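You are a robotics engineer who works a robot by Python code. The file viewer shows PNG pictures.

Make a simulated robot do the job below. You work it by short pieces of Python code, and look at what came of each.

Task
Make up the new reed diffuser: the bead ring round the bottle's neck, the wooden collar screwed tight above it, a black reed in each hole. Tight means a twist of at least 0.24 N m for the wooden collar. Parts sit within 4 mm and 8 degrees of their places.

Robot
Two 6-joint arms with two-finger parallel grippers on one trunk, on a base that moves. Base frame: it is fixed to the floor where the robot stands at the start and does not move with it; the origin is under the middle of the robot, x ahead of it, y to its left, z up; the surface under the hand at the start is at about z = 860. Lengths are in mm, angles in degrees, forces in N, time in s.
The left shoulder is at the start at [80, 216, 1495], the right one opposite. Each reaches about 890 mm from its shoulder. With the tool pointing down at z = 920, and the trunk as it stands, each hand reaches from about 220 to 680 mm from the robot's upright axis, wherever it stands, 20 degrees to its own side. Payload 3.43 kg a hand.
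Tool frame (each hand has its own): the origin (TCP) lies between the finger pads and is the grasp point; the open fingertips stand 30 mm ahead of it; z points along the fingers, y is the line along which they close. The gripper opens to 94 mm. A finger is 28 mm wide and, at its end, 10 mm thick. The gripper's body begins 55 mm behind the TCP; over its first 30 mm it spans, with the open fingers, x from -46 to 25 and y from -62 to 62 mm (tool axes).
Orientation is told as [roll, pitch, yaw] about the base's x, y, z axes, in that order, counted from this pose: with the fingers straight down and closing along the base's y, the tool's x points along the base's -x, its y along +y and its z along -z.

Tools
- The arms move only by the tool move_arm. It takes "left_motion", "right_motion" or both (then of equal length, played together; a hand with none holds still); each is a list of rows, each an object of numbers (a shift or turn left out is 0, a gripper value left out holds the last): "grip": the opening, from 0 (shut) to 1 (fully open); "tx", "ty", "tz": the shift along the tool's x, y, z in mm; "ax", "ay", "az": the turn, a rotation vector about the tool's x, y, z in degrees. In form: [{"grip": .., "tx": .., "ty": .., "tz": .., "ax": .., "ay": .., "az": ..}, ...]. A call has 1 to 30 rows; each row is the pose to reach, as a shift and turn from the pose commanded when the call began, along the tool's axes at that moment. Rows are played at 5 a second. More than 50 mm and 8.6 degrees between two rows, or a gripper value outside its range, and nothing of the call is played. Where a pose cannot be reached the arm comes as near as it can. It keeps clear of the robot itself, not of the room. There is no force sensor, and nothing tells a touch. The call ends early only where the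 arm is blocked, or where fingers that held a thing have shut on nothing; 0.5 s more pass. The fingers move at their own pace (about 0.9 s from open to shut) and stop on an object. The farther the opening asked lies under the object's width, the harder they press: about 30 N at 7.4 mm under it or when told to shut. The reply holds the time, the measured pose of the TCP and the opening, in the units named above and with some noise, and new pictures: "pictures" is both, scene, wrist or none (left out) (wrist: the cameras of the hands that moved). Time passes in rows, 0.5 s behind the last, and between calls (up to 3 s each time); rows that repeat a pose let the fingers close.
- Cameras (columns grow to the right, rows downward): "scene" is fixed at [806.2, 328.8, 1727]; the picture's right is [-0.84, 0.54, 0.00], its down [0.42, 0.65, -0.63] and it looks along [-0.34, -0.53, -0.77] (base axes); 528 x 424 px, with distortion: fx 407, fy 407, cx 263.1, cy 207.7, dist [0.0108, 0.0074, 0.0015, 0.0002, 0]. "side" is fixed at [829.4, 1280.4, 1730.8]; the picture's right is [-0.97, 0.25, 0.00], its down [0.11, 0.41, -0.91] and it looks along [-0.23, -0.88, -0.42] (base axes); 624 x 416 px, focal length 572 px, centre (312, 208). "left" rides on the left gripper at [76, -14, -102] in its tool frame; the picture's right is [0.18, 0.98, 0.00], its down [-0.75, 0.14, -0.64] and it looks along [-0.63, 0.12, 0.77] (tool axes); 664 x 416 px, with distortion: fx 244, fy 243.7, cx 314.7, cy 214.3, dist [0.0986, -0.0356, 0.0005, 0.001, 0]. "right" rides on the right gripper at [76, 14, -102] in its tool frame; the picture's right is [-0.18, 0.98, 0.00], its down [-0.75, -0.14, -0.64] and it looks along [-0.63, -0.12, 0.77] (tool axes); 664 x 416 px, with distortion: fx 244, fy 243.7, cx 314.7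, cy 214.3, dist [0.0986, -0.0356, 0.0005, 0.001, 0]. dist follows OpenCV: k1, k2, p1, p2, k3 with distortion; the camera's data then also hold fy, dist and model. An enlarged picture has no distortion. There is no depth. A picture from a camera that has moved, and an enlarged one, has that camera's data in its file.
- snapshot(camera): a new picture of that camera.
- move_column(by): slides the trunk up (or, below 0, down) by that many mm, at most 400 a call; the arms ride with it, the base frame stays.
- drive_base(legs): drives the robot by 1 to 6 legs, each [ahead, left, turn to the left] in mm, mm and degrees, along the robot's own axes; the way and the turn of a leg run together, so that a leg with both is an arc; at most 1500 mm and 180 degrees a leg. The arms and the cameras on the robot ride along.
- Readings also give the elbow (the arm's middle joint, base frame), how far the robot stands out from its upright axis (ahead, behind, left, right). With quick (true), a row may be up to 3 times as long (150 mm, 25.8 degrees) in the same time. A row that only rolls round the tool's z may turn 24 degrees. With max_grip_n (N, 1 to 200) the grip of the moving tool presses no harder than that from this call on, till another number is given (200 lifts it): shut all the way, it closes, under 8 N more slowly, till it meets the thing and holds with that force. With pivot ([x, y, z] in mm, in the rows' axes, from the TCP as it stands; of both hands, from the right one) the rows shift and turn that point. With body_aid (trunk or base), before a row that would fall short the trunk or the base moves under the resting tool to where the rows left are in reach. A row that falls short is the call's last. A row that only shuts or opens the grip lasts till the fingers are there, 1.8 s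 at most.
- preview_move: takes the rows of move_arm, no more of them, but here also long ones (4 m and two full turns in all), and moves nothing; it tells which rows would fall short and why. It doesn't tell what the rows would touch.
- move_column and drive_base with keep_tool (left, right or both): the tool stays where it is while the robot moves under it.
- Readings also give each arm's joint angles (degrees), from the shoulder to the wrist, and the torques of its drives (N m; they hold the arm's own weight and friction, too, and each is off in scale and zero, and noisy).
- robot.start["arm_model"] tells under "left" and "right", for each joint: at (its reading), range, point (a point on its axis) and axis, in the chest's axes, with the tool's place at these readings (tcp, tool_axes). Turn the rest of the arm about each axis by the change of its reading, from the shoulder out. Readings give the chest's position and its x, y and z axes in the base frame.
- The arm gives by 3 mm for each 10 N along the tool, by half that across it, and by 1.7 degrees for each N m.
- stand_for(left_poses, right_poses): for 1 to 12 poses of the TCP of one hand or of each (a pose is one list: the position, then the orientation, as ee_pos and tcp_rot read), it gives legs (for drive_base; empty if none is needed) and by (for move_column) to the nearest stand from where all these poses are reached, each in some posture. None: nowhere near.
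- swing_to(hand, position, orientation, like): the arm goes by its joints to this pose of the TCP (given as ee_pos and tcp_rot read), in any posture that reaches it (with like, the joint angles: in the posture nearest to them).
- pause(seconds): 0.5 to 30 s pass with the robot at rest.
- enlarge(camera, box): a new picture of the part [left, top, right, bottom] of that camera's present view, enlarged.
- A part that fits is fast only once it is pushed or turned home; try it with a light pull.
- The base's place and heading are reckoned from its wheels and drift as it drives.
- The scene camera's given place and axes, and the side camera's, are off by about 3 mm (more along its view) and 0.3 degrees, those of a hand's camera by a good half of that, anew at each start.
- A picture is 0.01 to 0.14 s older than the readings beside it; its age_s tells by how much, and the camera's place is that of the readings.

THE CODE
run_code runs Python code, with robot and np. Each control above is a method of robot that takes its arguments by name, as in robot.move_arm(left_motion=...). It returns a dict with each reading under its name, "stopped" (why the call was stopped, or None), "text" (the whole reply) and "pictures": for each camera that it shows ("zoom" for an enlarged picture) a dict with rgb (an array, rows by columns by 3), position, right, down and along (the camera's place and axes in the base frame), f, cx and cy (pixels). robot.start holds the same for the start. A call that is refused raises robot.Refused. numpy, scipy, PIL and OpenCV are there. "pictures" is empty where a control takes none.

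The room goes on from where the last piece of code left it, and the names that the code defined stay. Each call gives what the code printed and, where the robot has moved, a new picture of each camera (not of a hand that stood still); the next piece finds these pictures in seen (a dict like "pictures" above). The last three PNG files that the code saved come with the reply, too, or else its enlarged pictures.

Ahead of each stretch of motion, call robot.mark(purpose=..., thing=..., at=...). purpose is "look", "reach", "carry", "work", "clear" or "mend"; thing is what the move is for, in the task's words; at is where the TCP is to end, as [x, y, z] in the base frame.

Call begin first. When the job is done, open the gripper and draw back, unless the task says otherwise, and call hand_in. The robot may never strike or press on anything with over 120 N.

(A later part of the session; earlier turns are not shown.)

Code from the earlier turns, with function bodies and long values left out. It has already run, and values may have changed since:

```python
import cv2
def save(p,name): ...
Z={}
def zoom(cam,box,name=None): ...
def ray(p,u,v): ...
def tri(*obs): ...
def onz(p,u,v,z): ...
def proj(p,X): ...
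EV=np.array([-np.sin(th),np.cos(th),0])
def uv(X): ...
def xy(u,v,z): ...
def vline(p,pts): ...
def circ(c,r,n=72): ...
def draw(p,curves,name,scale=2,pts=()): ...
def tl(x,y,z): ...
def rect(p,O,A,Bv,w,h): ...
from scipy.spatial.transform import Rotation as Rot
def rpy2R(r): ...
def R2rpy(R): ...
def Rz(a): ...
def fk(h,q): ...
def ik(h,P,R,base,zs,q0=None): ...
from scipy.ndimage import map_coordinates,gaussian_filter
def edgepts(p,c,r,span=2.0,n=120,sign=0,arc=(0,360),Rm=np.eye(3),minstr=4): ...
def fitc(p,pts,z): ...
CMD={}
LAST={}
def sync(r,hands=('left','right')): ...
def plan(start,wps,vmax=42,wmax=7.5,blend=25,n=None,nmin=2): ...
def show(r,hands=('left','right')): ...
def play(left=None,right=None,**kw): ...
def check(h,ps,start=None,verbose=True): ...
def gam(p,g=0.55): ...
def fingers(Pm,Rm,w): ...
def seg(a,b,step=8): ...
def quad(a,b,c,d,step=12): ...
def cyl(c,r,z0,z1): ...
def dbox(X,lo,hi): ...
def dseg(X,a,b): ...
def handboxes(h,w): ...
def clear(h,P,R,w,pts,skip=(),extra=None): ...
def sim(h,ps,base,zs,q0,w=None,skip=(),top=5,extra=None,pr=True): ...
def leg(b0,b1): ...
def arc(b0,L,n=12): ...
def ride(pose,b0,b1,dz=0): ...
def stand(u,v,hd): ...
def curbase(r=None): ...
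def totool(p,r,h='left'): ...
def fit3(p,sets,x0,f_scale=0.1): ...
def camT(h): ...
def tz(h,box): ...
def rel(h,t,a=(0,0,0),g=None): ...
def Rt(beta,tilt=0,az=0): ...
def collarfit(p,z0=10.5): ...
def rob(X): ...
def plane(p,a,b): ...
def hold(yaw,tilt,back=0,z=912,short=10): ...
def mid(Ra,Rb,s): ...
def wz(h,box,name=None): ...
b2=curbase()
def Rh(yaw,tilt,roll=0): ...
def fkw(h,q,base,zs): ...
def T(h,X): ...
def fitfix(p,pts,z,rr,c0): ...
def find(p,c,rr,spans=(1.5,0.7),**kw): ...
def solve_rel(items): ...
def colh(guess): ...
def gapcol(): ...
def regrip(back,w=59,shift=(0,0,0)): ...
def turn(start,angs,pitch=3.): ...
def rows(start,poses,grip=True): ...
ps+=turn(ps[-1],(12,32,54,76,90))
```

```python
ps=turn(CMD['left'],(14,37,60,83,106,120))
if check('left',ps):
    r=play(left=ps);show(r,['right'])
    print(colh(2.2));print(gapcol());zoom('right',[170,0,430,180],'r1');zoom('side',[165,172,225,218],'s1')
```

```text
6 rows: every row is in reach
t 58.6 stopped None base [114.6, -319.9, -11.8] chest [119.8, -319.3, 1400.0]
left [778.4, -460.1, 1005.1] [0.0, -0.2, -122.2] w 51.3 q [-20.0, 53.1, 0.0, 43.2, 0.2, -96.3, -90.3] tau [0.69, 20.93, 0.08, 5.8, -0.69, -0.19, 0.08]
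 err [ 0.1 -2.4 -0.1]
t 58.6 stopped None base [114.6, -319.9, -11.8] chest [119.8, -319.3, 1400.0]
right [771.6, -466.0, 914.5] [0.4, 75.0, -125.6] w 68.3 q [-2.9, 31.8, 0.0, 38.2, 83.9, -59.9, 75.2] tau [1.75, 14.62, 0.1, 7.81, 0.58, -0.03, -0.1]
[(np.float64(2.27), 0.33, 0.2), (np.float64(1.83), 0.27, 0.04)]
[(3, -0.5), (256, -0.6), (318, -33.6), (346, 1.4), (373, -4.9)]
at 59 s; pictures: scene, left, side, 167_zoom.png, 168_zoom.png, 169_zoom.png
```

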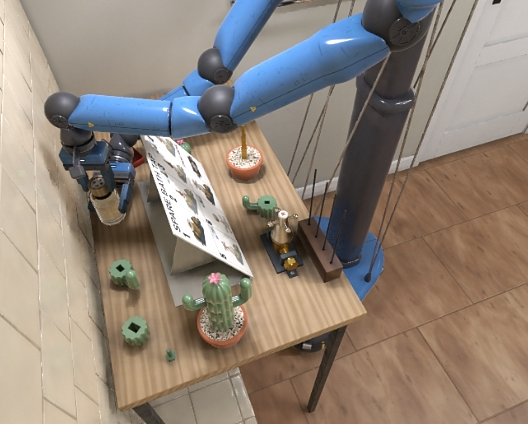

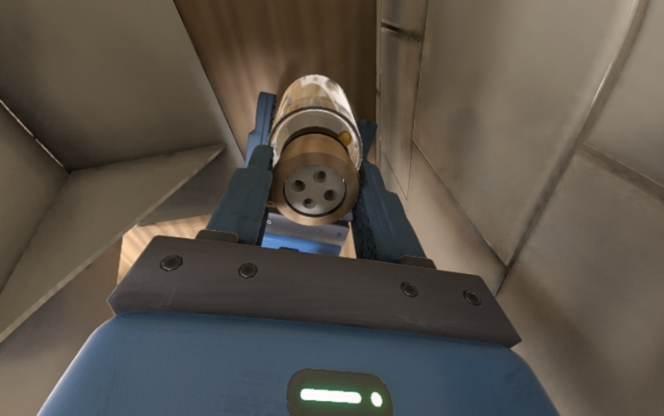

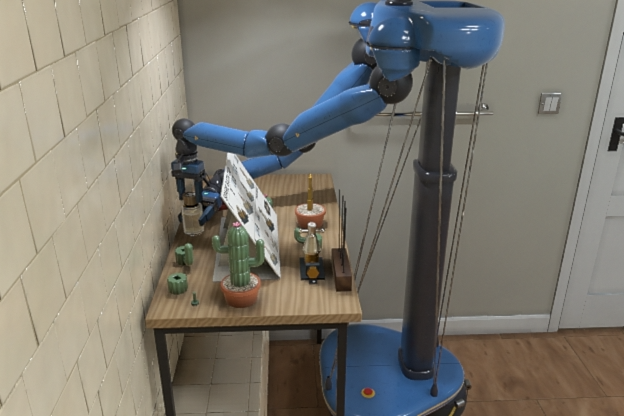

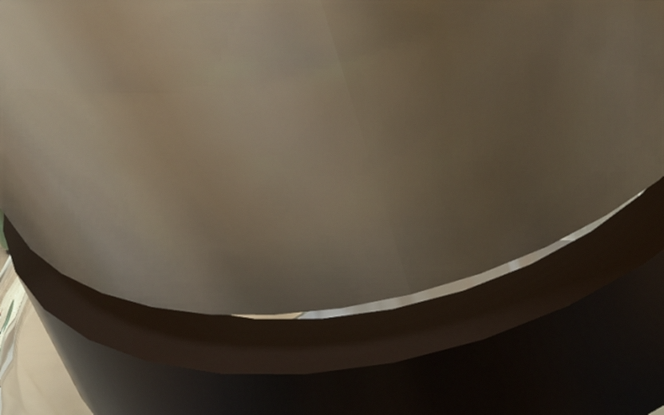

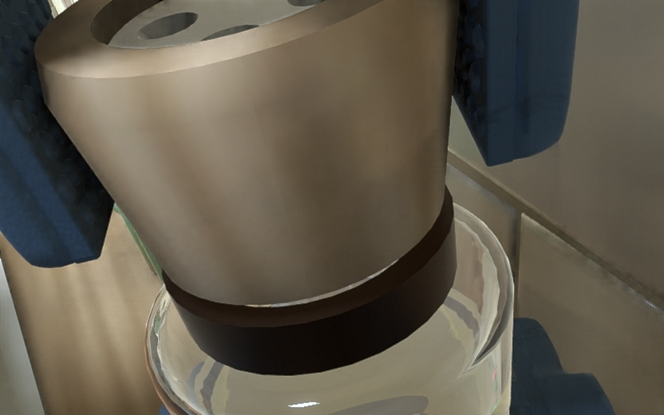

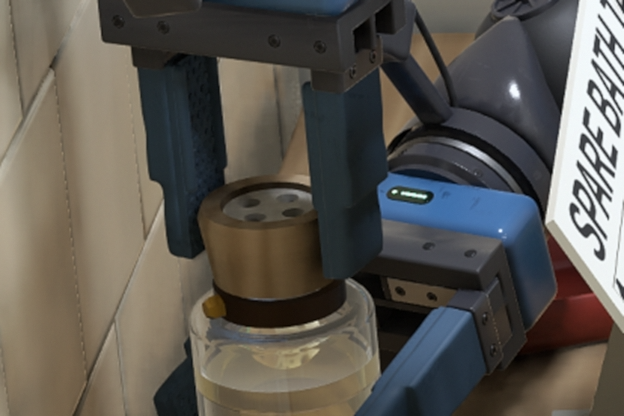

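```python
ps=regrip(210);ps+=turn(ps[-1],(14,37,60,83,106,129,150))
if check('left',ps):
    r=play(left=ps);show(r,['right'])
    print(colh(0.9));zoom('right',[170,0,430,180],'r1');
    pc=tz('left',[245,135,385,235])
```

```text
18 rows: every row is in reach
t 64.3 stopped None base [114.6, -319.9, -11.8] chest [120.0, -319.6, 1400.0]
left [779.8, -458.6, 1002.5] [-0.1, -0.2, -62.4] w 51.3 q [-20.0, 53.1, 0.0, 42.9, 0.2, -95.9, -30.5] tau [1.56, 20.87, 0.05, 6.09, -1.04, -0.67, 0.09]
 err [ 1.5 -0.9 -1.4]
t 64.3 stopped None base [114.6, -319.9, -11.8] chest [120.0, -319.6, 1400.0]
right [771.5, -465.6, 914.7] [2.1, 74.9, -123.9] w 68.3 q [-2.9, 31.6, 0.0, 38.6, 83.7, -59.8, 75.0] tau [2.23, 14.37, 0.2, 7.51, 0.71, 0.48, 0.18]
[(np.float64(0.91), 0.2, 0.13), (np.float64(0.2), 0.12, 0.05)]
at 64 s; pictures: scene, left, side, 174_zoom.png, 175_zoom.png, 176_zoom.png
```

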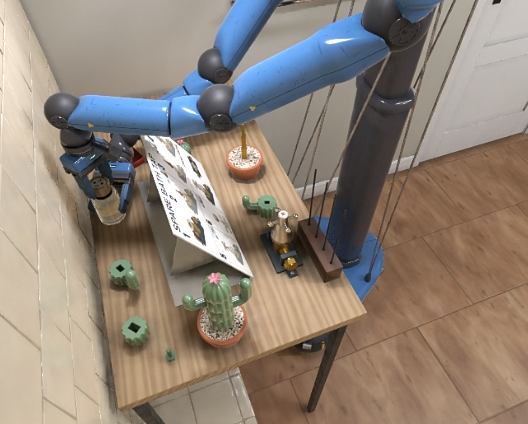

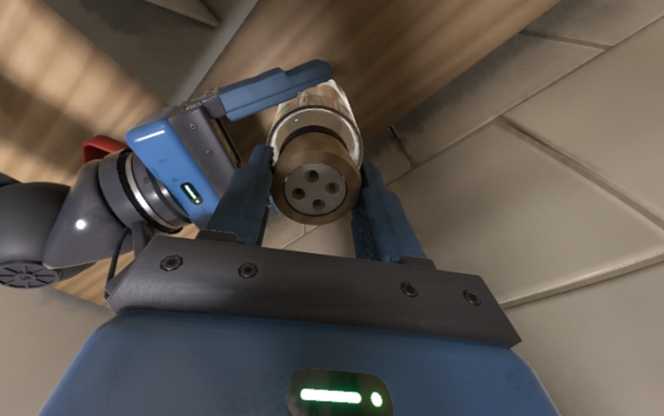

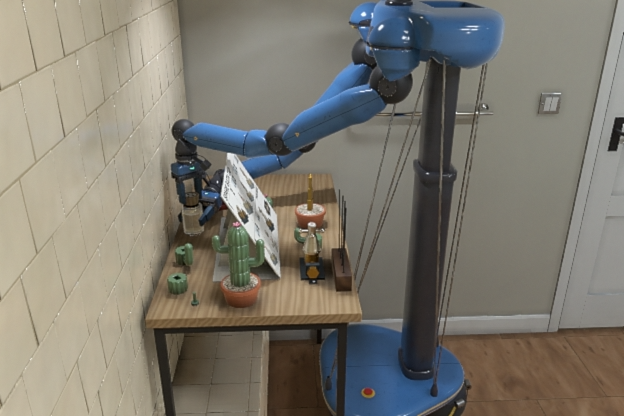

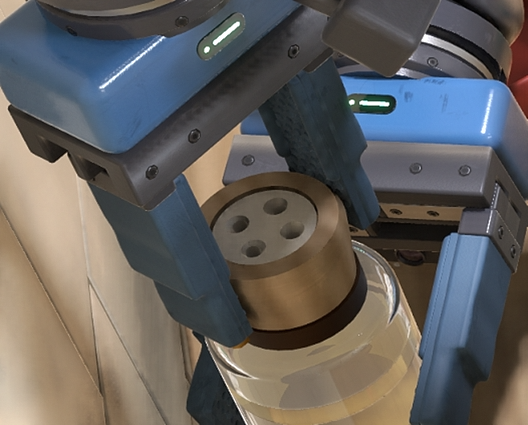

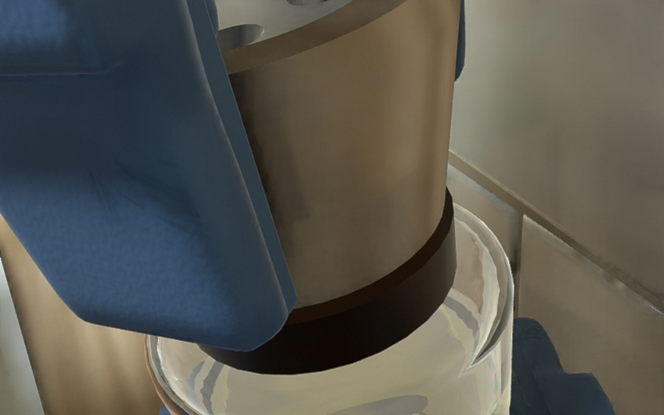

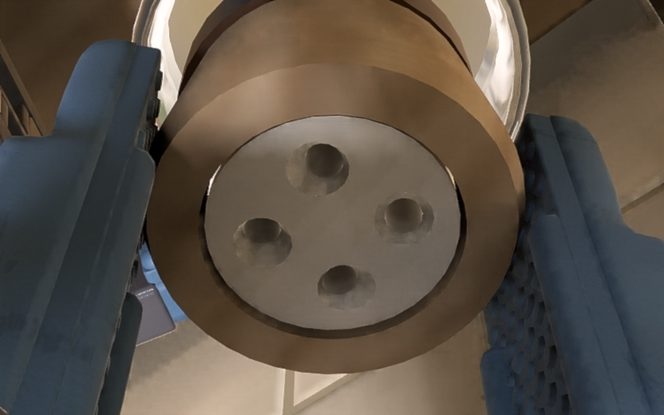

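```python
ps=turn(CMD['left'],(14,33,50,60))
if check('left',ps):
    r=play(left=ps);show(r,['right'])
    print(colh(0.3));print(gapcol());zoom('side',[175,182,215,212])
    pc=tz('left',[245,135,385,235])
```

```text
4 rows: every row is in reach
t 65.4 stopped None base [121.5, -320.0, -11.9] chest [120.1, -319.5, 1400.0]
left [777.9, -459.1, 1002.8] [0.3, 0.1, -122.3] w 50.8 q [-20.1, 52.4, 0.0, 44.1, -0.1, -96.2, -90.4] tau [0.55, 21.09, 0.26, 5.8, -0.54, -0.46, 0.09]
 err [-0.4 -1.4 -0.6]
t 65.4 stopped None base [121.5, -320.0, -11.9] chest [120.1, -319.5, 1400.0]
right [771.4, -465.9, 914.5] [1.6, 75.2, -124.7] w 68.3 q [-2.9, 31.6, 0.0, 38.4, 83.9, -59.9, 74.9] tau [1.56, 14.16, -0.13, 8.04, 0.61, 0.41, 0.12]
[(np.float64(0.68), 0.11, 0.12), (np.float64(0.01), 0.02, 0.05)]
[(327, -0.9), (334, -0.7), (341, -19.4), (352, 1.8), (372, -4.8)]
at 65 s; pictures: scene, left, side, 182_zoom.png, 183_zoom.png, 184_zoom.png
```

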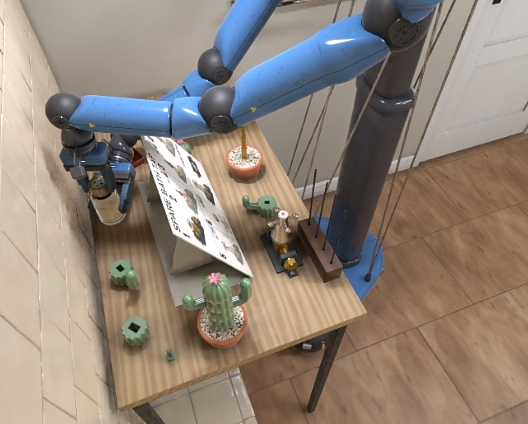

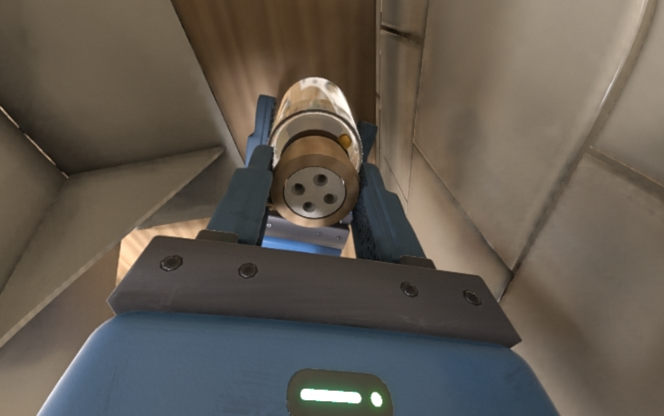

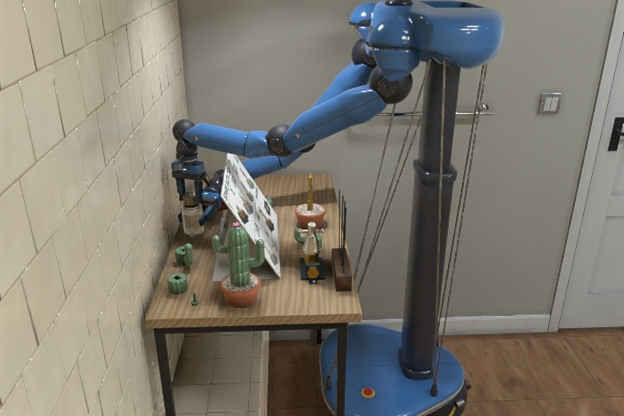

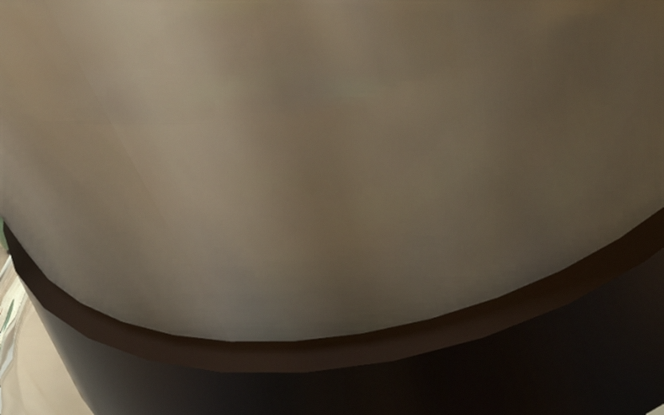

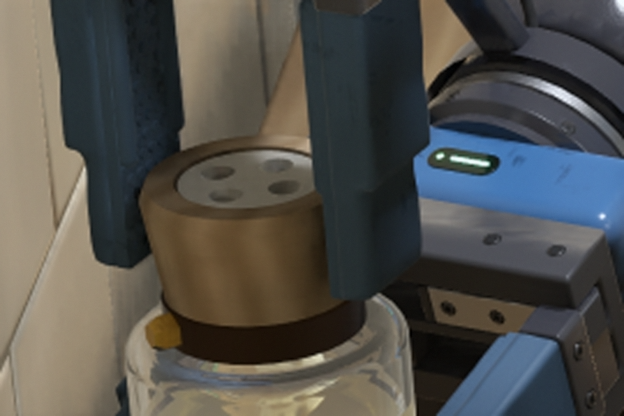

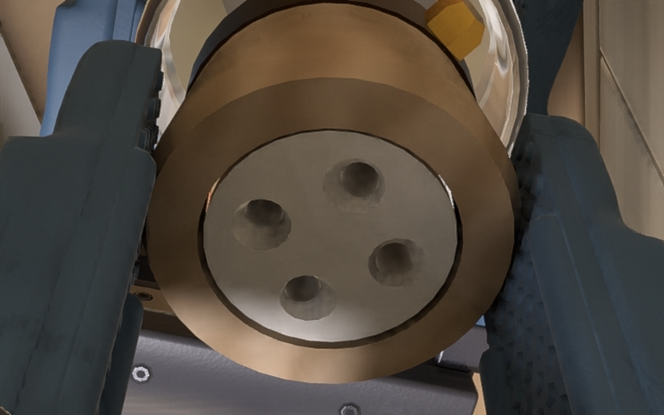

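```python
ps=regrip(210);ps+=turn(ps[-1],(10,25,40,50))
if check('left',ps):
    r=play(left=ps);show(r,['right'])
    print(gapcol());zoom('right',[170,0,430,180],'r1')
    pc=tz('left',[245,135,385,235]);Z['pcA']=pc
```

```text
15 rows: every row is in reach
t 70.2 stopped None base [121.5, -320.1, -11.9] chest [120.0, -319.4, 1400.0]
left [778.9, -458.2, 1002.4] [-0.2, -0.2, 37.8] w 50.8 q [-20.0, 52.7, 0.0, 43.6, -0.1, -96.1, 69.7] tau [-0.54, 18.56, 0.25, 5.3, -0.05, -0.68, 0.08]
 err [ 0.6 -0.5 -0.6]
t 70.2 stopped None base [121.5, -320.1, -11.9] chest [120.0, -319.4, 1400.0]
right [771.1, -466.5, 914.3] [1.6, 75.1, -124.7] w 68.3 q [-2.8, 31.6, 0.0, 38.5, 83.8, -59.9, 75.0] tau [0.75, 14.63, 0.04, 8.87, 0.71, 0.38, 0.17]
[(340, -0.7), (349, -0.6), (356, -13.2), (363, 1.6), (381, -3.6)]
at 70 s; pictures: scene, left, side, 188_zoom.png, 189_zoom.png, 190_zoom.png
```

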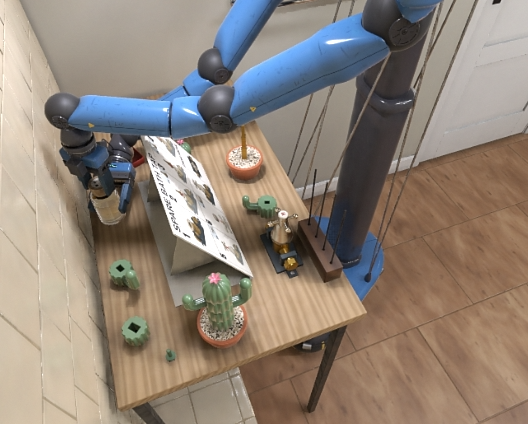

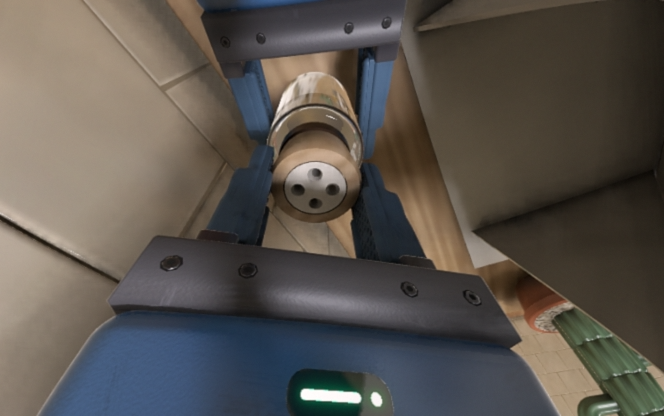

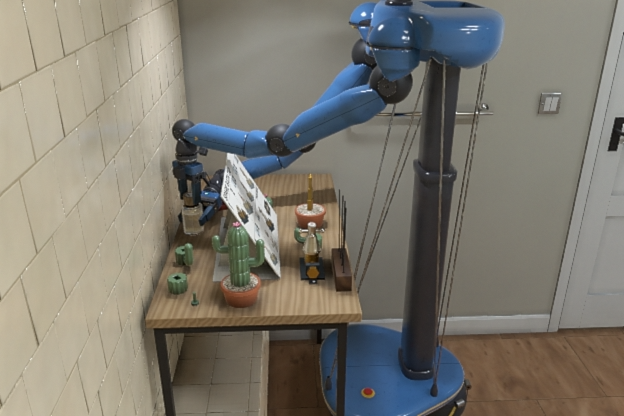

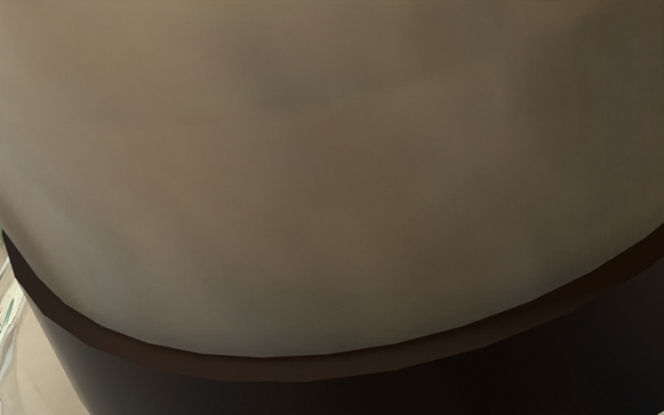

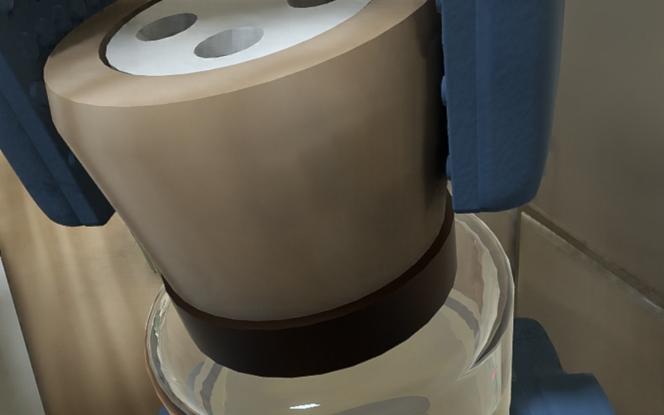

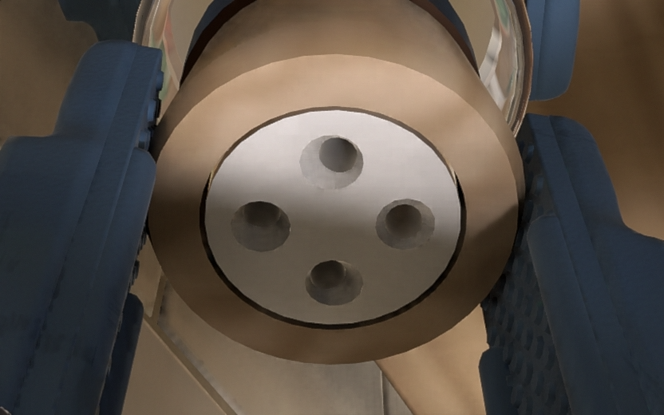

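```python
beta=50
while beta>-100:
    ps=turn(CMD['left'],(10,26,40),pitch=2)
    r=play(left=ps);beta-=40
    t7=r['left_joint torques'][6];print('beta',beta,'t7',t7)
    if r['stopped'] or t7<0.0: break
show(r,['right']);print(gapcol());zoom('right',[170,0,430,180],'r1');pc=tz('left',[245,135,385,235]);Z['pcB']=pc
```

```text
t 71.6 stopped None base [121.5, -320.1, -11.9] chest [120.0, -319.6, 1400.0]
left [777.8, -458.4, 1003.0] [-0.3, 0.1, -2.4] w 49.9 q [-20.0, 52.8, 0.0, 43.5, 0.2, -96.1, 29.4] tau [1.16, 20.05, 0.27, 5.04, -0.56, -0.86, 0.19]
 err [-0.5 -0.7  0.2]
beta 10 t7 0.19
t 72.8 stopped None base [121.5, -320.1, -11.9] chest [119.8, -319.4, 1400.0]
left [777.5, -457.1, 1002.3] [-0.2, 0.2, -42.0] w 50.8 q [-20.0, 53.0, 0.0, 42.8, 0.2, -96.1, -10.2] tau [1.32, 21.18, 0.09, 5.92, -0.61, -0.15, 0.04]
 err [-0.8  0.6 -0.3]
beta -30 t7 0.04
t 74.2 stopped None base [121.5, -320.1, -11.9] chest [120.1, -319.3, 1400.0]
left [778.9, -458.8, 1000.7] [0.1, 0.0, -81.9] w 49.7 q [-20.1, 52.8, 0.0, 43.2, 0.0, -95.9, -49.9] tau [-0.03, 21.55, 0.17, 6.21, -0.27, 0.12, 0.02]
 err [ 0.6 -1.1 -1.6]
beta -70 t7 0.02
t 75.5 stopped None base [121.5, -320.1, -11.9] chest [120.2, -319.4, 1400.0]
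left [778.4, -457.7, 1000.4] [0.2, -0.1, -121.9] w 50.8 q [-20.0, 52.8, 0.0, 43.1, 0.1, -95.8, -90.0] tau [-0.58, 20.79, 0.07, 5.49, -0.1, -0.55, -0.08]
 err [ 0.1 -0.  -1.7]
beta -110 t7 -0.08
t 75.5 stopped None base [121.5, -320.1, -11.9] chest [120.2, -319.4, 1400.0]
right [771.6, -466.4, 914.2] [0.9, 75.0, -125.5] w 68.3 q [-2.9, 31.4, 0.0, 38.9, 83.8, -59.6, 75.4] tau [0.69, 14.55, 0.1, 7.42, 0.51, -0.05, -0.07]
[(0, 0.5), (335, -0.7), (351, -0.9), (361, -6.7), (381, -3.2)]
at 76 s; pictures: scene, left, side, 196_zoom.png, 197_zoom.png, 198_zoom.png
```

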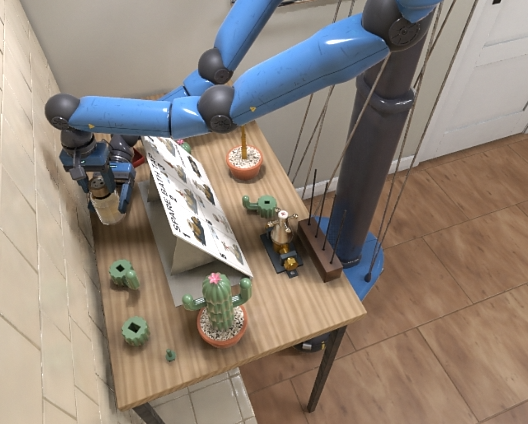

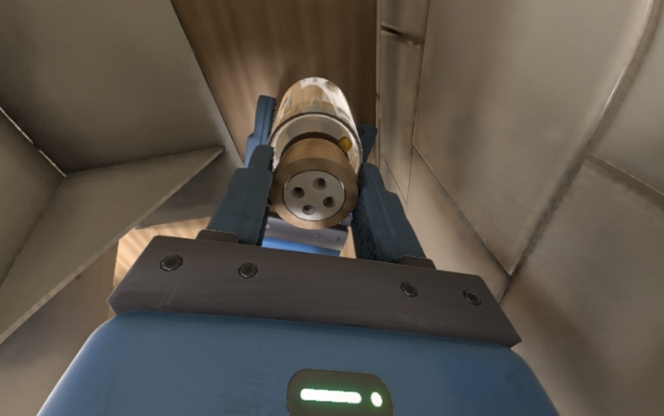

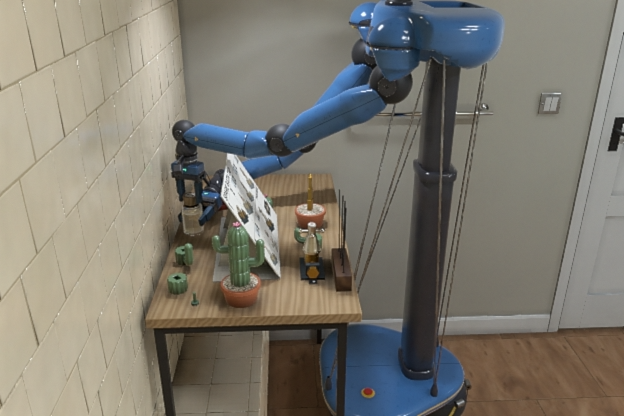

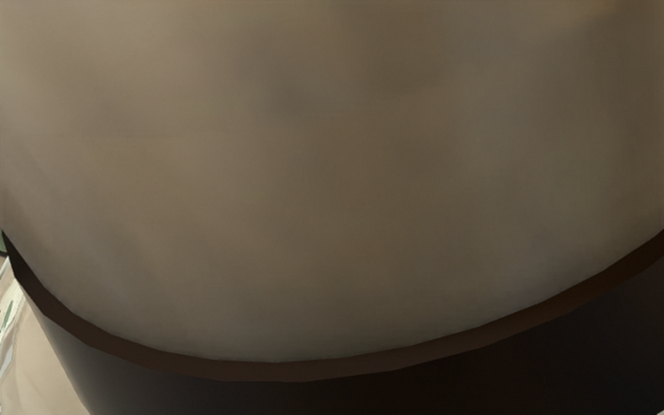

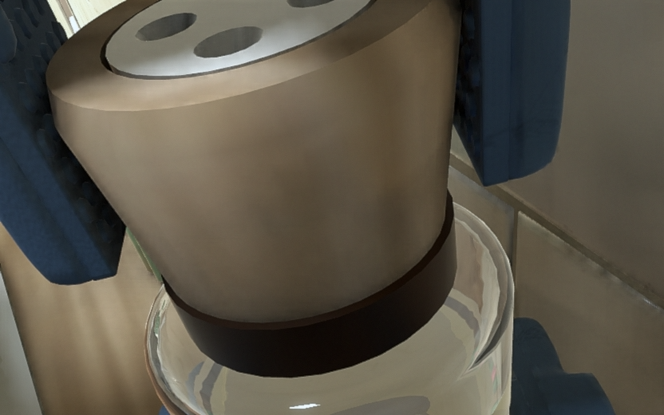

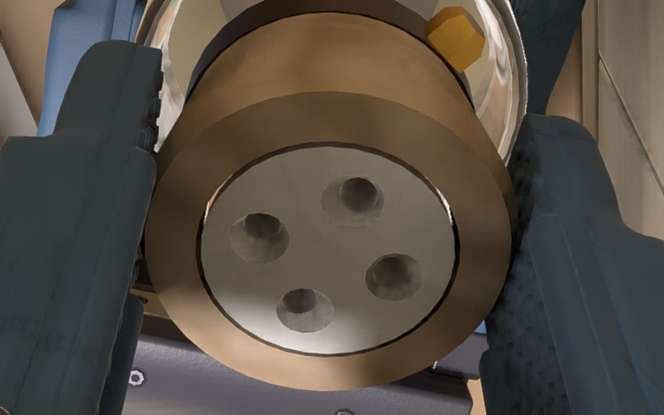

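```python
before=zoom('right',[170,0,430,180],'rA')
ps=turn(CMD['left'],(0,0,3,7,11),pitch=0)
sim('left',ps,b2,1400,LAST['left_joint angles'],51,top=2)
if check('left',ps):
    r=play(left=ps,max_grip_n=24);show(r,['right'])
    print(gapcol());after=zoom('right',[170,0,430,180],'rB')
    def enh(p):
        g=p['rgb'].astype(float).mean(2);g=gaussian_filter(g,2);h=g/gaussian_filter(g,20)
        return np.clip(128+(h-1)*900,0,255).astype(np.uint8)
    save(np.vstack([enh(before),enh(after)]),'o1.png');save(after,'o2.png')
```

```text
left ikerr 0 qmin [ -20.    52.9    0.    43.     0.   -95.9 -101.1] qmax [-20.   52.9   0.   43.    0.  -95.9 -90.1] 
   [('wall', (17, 'body', 0)), ('card', (30, 'fore', 4))]
5 rows: every row is in reach
t 76.8 stopped None base [121.5, -320.1, -11.9] chest [120.1, -319.4, 1400.0]
left [778.8, -457.3, 1000.6] [0.1, 0.0, -132.6] w 50.4 q [-20.0, 52.8, 0.0, 43.0, 0.0, -95.7, -100.8] tau [-0.78, 20.77, 0.32, 5.24, -0.08, -0.79, -0.1]
 err [ 0.5  0.4 -1.5]
t 76.8 stopped None base [121.5, -320.1, -11.9] chest [120.1, -319.4, 1400.0]
right [771.4, -466.4, 914.3] [1.4, 74.9, -125.2] w 68.3 q [-2.9, 31.3, 0.0, 39.0, 83.8, -59.5, 75.3] tau [1.08, 14.49, -0.15, 7.61, 0.39, 0.02, 0.07]
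[(0, 0.5), (340, -0.6), (351, -0.8), (361, -6.1), (381, -3.0)]
at 77 s; pictures: scene, left, side, o1.png, o2.png
```

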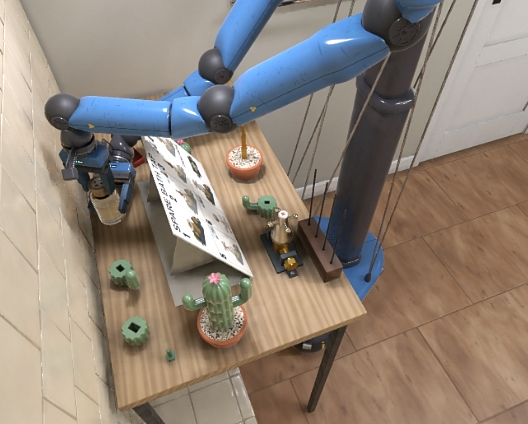

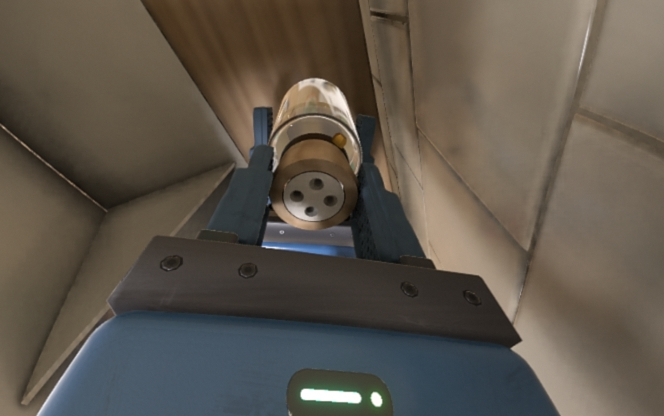

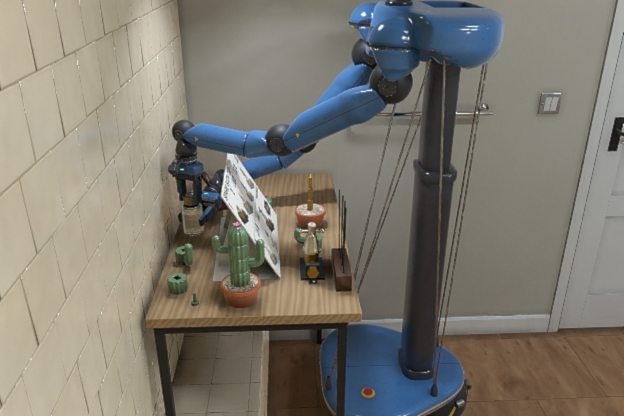

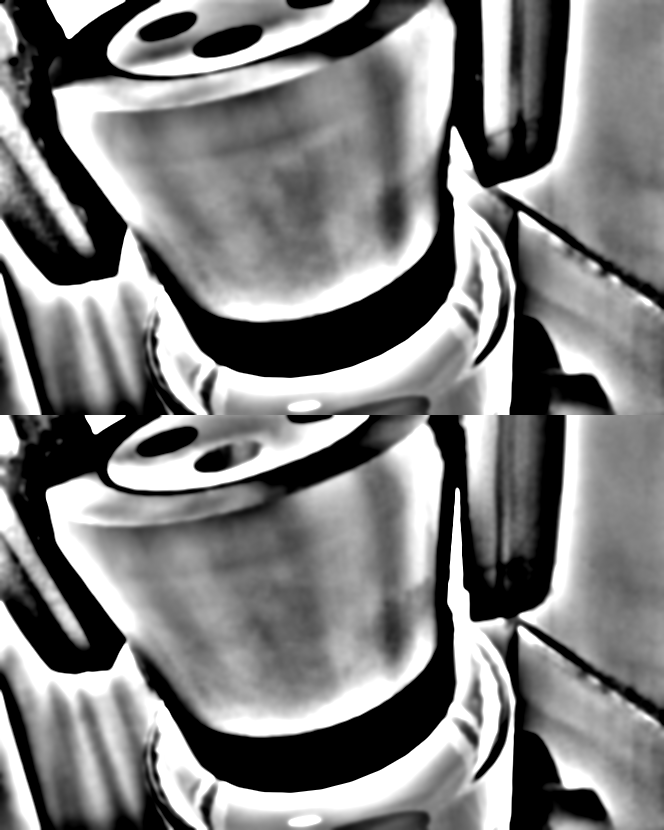

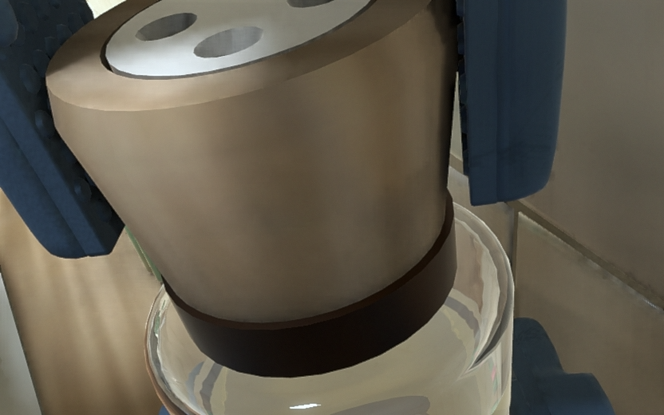

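```python
ps=turn(CMD['left'],(0.7,1.5),pitch=0)
r=play(left=ps);show(r,['right'])
after2=zoom('right',[170,0,430,180],'rC')
save(np.vstack([enh(after),enh(after2)]),'o1.png')
```

```text
t 77.5 stopped None base [121.5, -320.1, -11.9] chest [120.2, -319.4, 1400.0]
left [778.9, -457.2, 1000.6] [0.4, 0.0, -134.4] w 50.6 q [-20.0, 52.6, 0.0, 43.4, 0.0, -95.8, -102.6] tau [-0.81, 20.37, 0.22, 5.81, -0.1, -0.7, -0.03]
 err [ 0.6  0.5 -1.5]
t 77.5 stopped None base [121.5, -320.1, -11.9] chest [120.2, -319.4, 1400.0]
right [771.5, -466.3, 914.3] [1.3, 75.0, -125.0] w 68.3 q [-2.9, 31.3, 0.0, 38.9, 83.8, -59.6, 75.3] tau [0.73, 14.7, 0.03, 7.44, 0.49, 0.06, -0.04]
at 77 s; pictures: scene, side, o1.png
```

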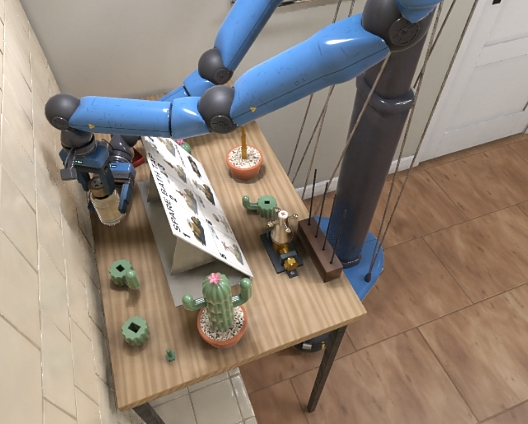

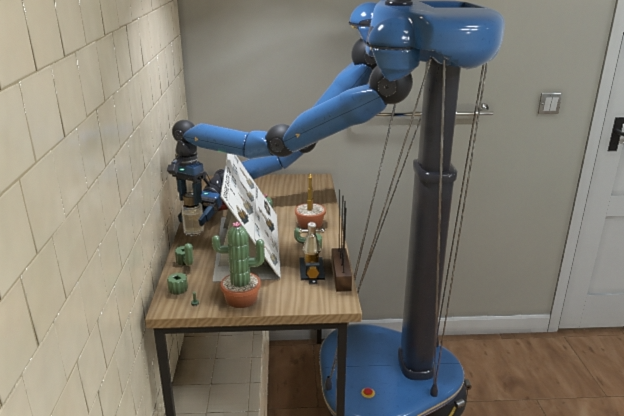

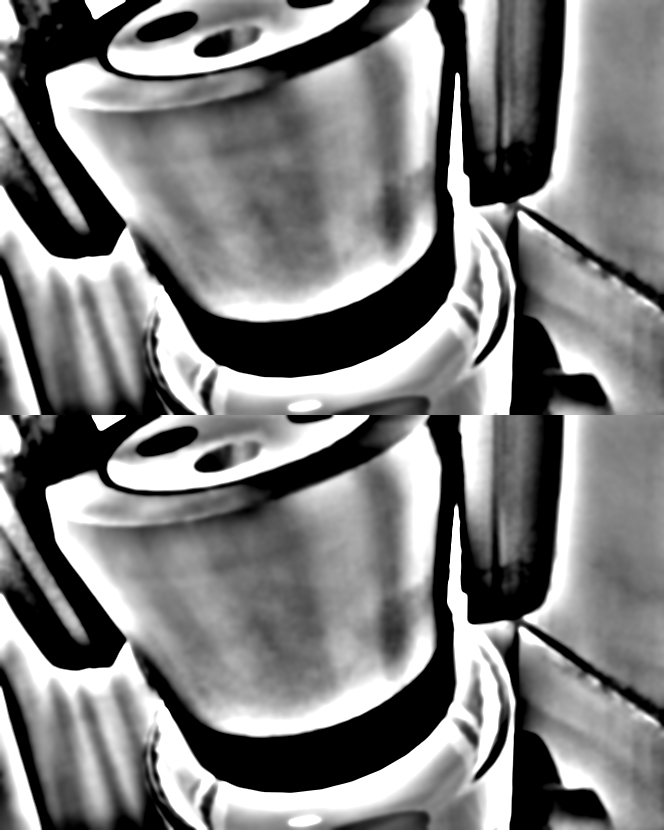

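```python
ps=regrip(45);ps+=turn(ps[-1],(1.5,3),pitch=0)
if check('left',ps):
    r=play(left=ps,max_grip_n=200);show(r,['right'])
    print(gapcol())
    after3=zoom('right',[170,0,430,180],'rD')
    save(np.vstack([enh(after2),enh(after3)]),'o1.png');save(tz('left',[245,135,385,235]),'o2.png')
```

```text
6 rows: every row is in reach
t 80.1 stopped None base [121.5, -320.1, -11.9] chest [120.0, -319.0, 1400.0]
left [779.1, -456.7, 1000.8] [0.0, 0.0, -91.6] w 50.2 q [-20.0, 52.7, 0.0, 43.3, 0.0, -95.9, -59.8] tau [-2.25, 21.64, 0.14, 5.36, 0.18, -0.29, -0.35]
 err [ 0.8  1.  -1.3]
t 80.1 stopped None base [121.5, -320.1, -11.9] chest [120.0, -319.0, 1400.0]
right [772.3, -467.4, 915.4] [0.4, 75.0, -126.5] w 68.3 q [-2.9, 31.1, 0.0, 39.4, 83.8, -59.2, 75.8] tau [-0.13, 14.09, 0.05, 8.71, 0.49, -0.2, -0.19]
[(288, -0.5), (335, -0.7), (350, -0.9), (361, -8.6), (381, 0.8)]
at 80 s; pictures: scene, left, side, o1.png, o2.png
```

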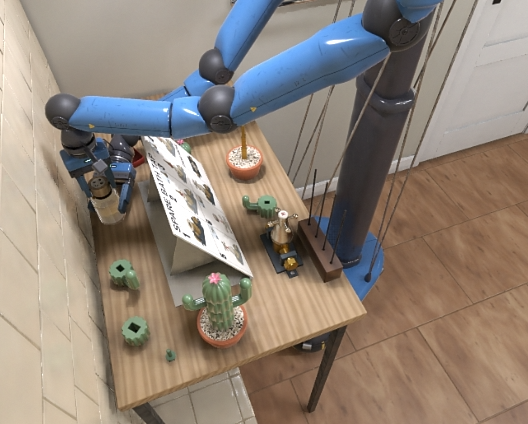

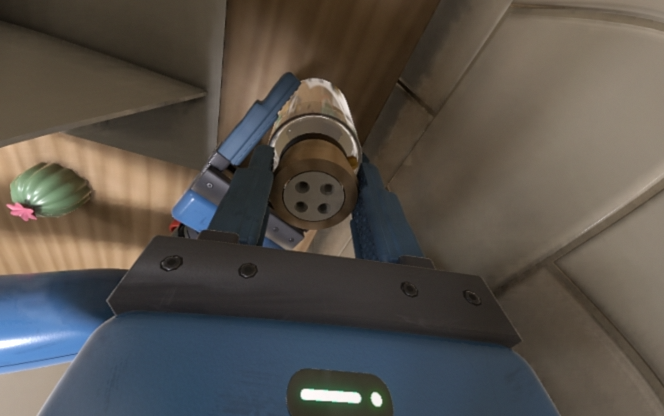

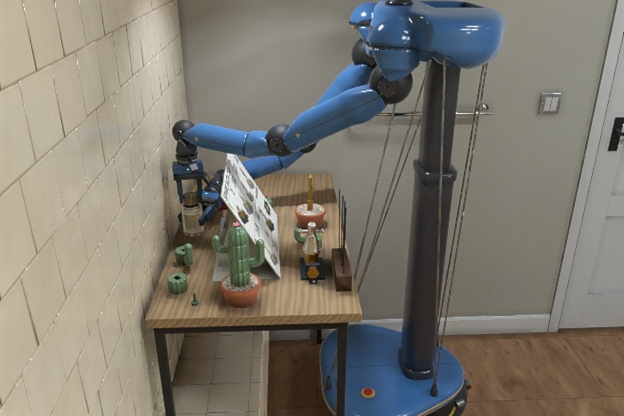

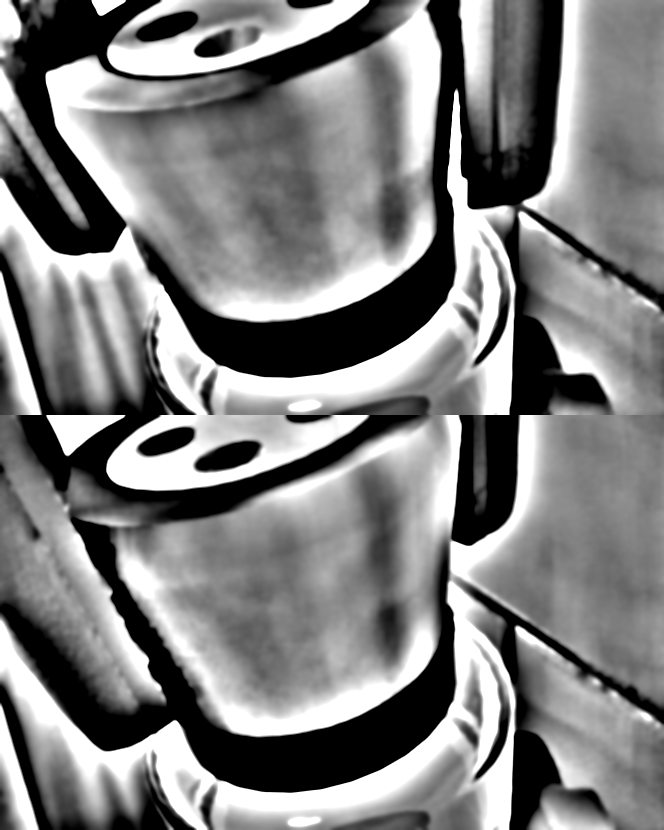

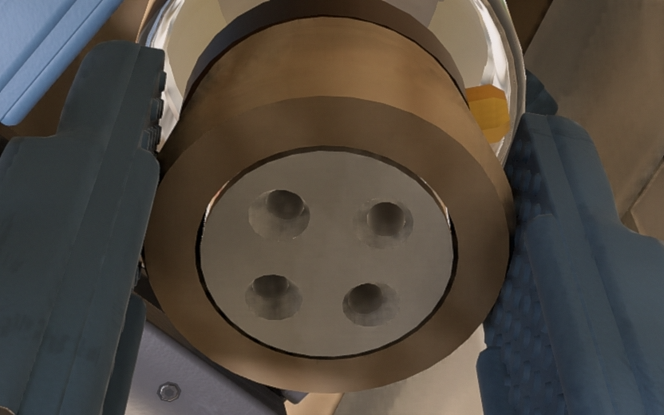

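```python
def avgz(cam,box,n=6):
    ps=[zoom(cam,box) for _ in range(n)];q=dict(ps[0]);q['rgb']=np.mean([p['rgb'].astype(float) for p in ps],0);return q
def stretch(p,lo=1,hi=99):
    q=dict(p);g=p['rgb'].astype(float);a,b=np.percentile(g,[lo,hi]);q['rgb']=(np.clip((g-a)/(b-a),0,1)**.8*255).astype(np.uint8);return q
hA=avgz('left',[280,172,348,220]);hA.update(camT('left'));PA=[np.array(r['left_ee_pos']),rpy2R(r['left_tcp_rot'])]
draw(stretch(hA),[],'o1.png')
hR=avgz('right',[205,0,325,50]);hR.update(camT('right'));PR=[np.array(r['right_ee_pos']),rpy2R(r['right_tcp_rot'])]
draw(stretch(hR),[],'o2.png')
im=Z['b_l1']['rgb'][115:300,225:435];save(cv2.resize(im,None,fx=5,fy=5,interpolation=cv2.INTER_CUBIC),'o3.png')
```

```text
at 80 s; pictures: o1.png, o2.png, o3.png
```

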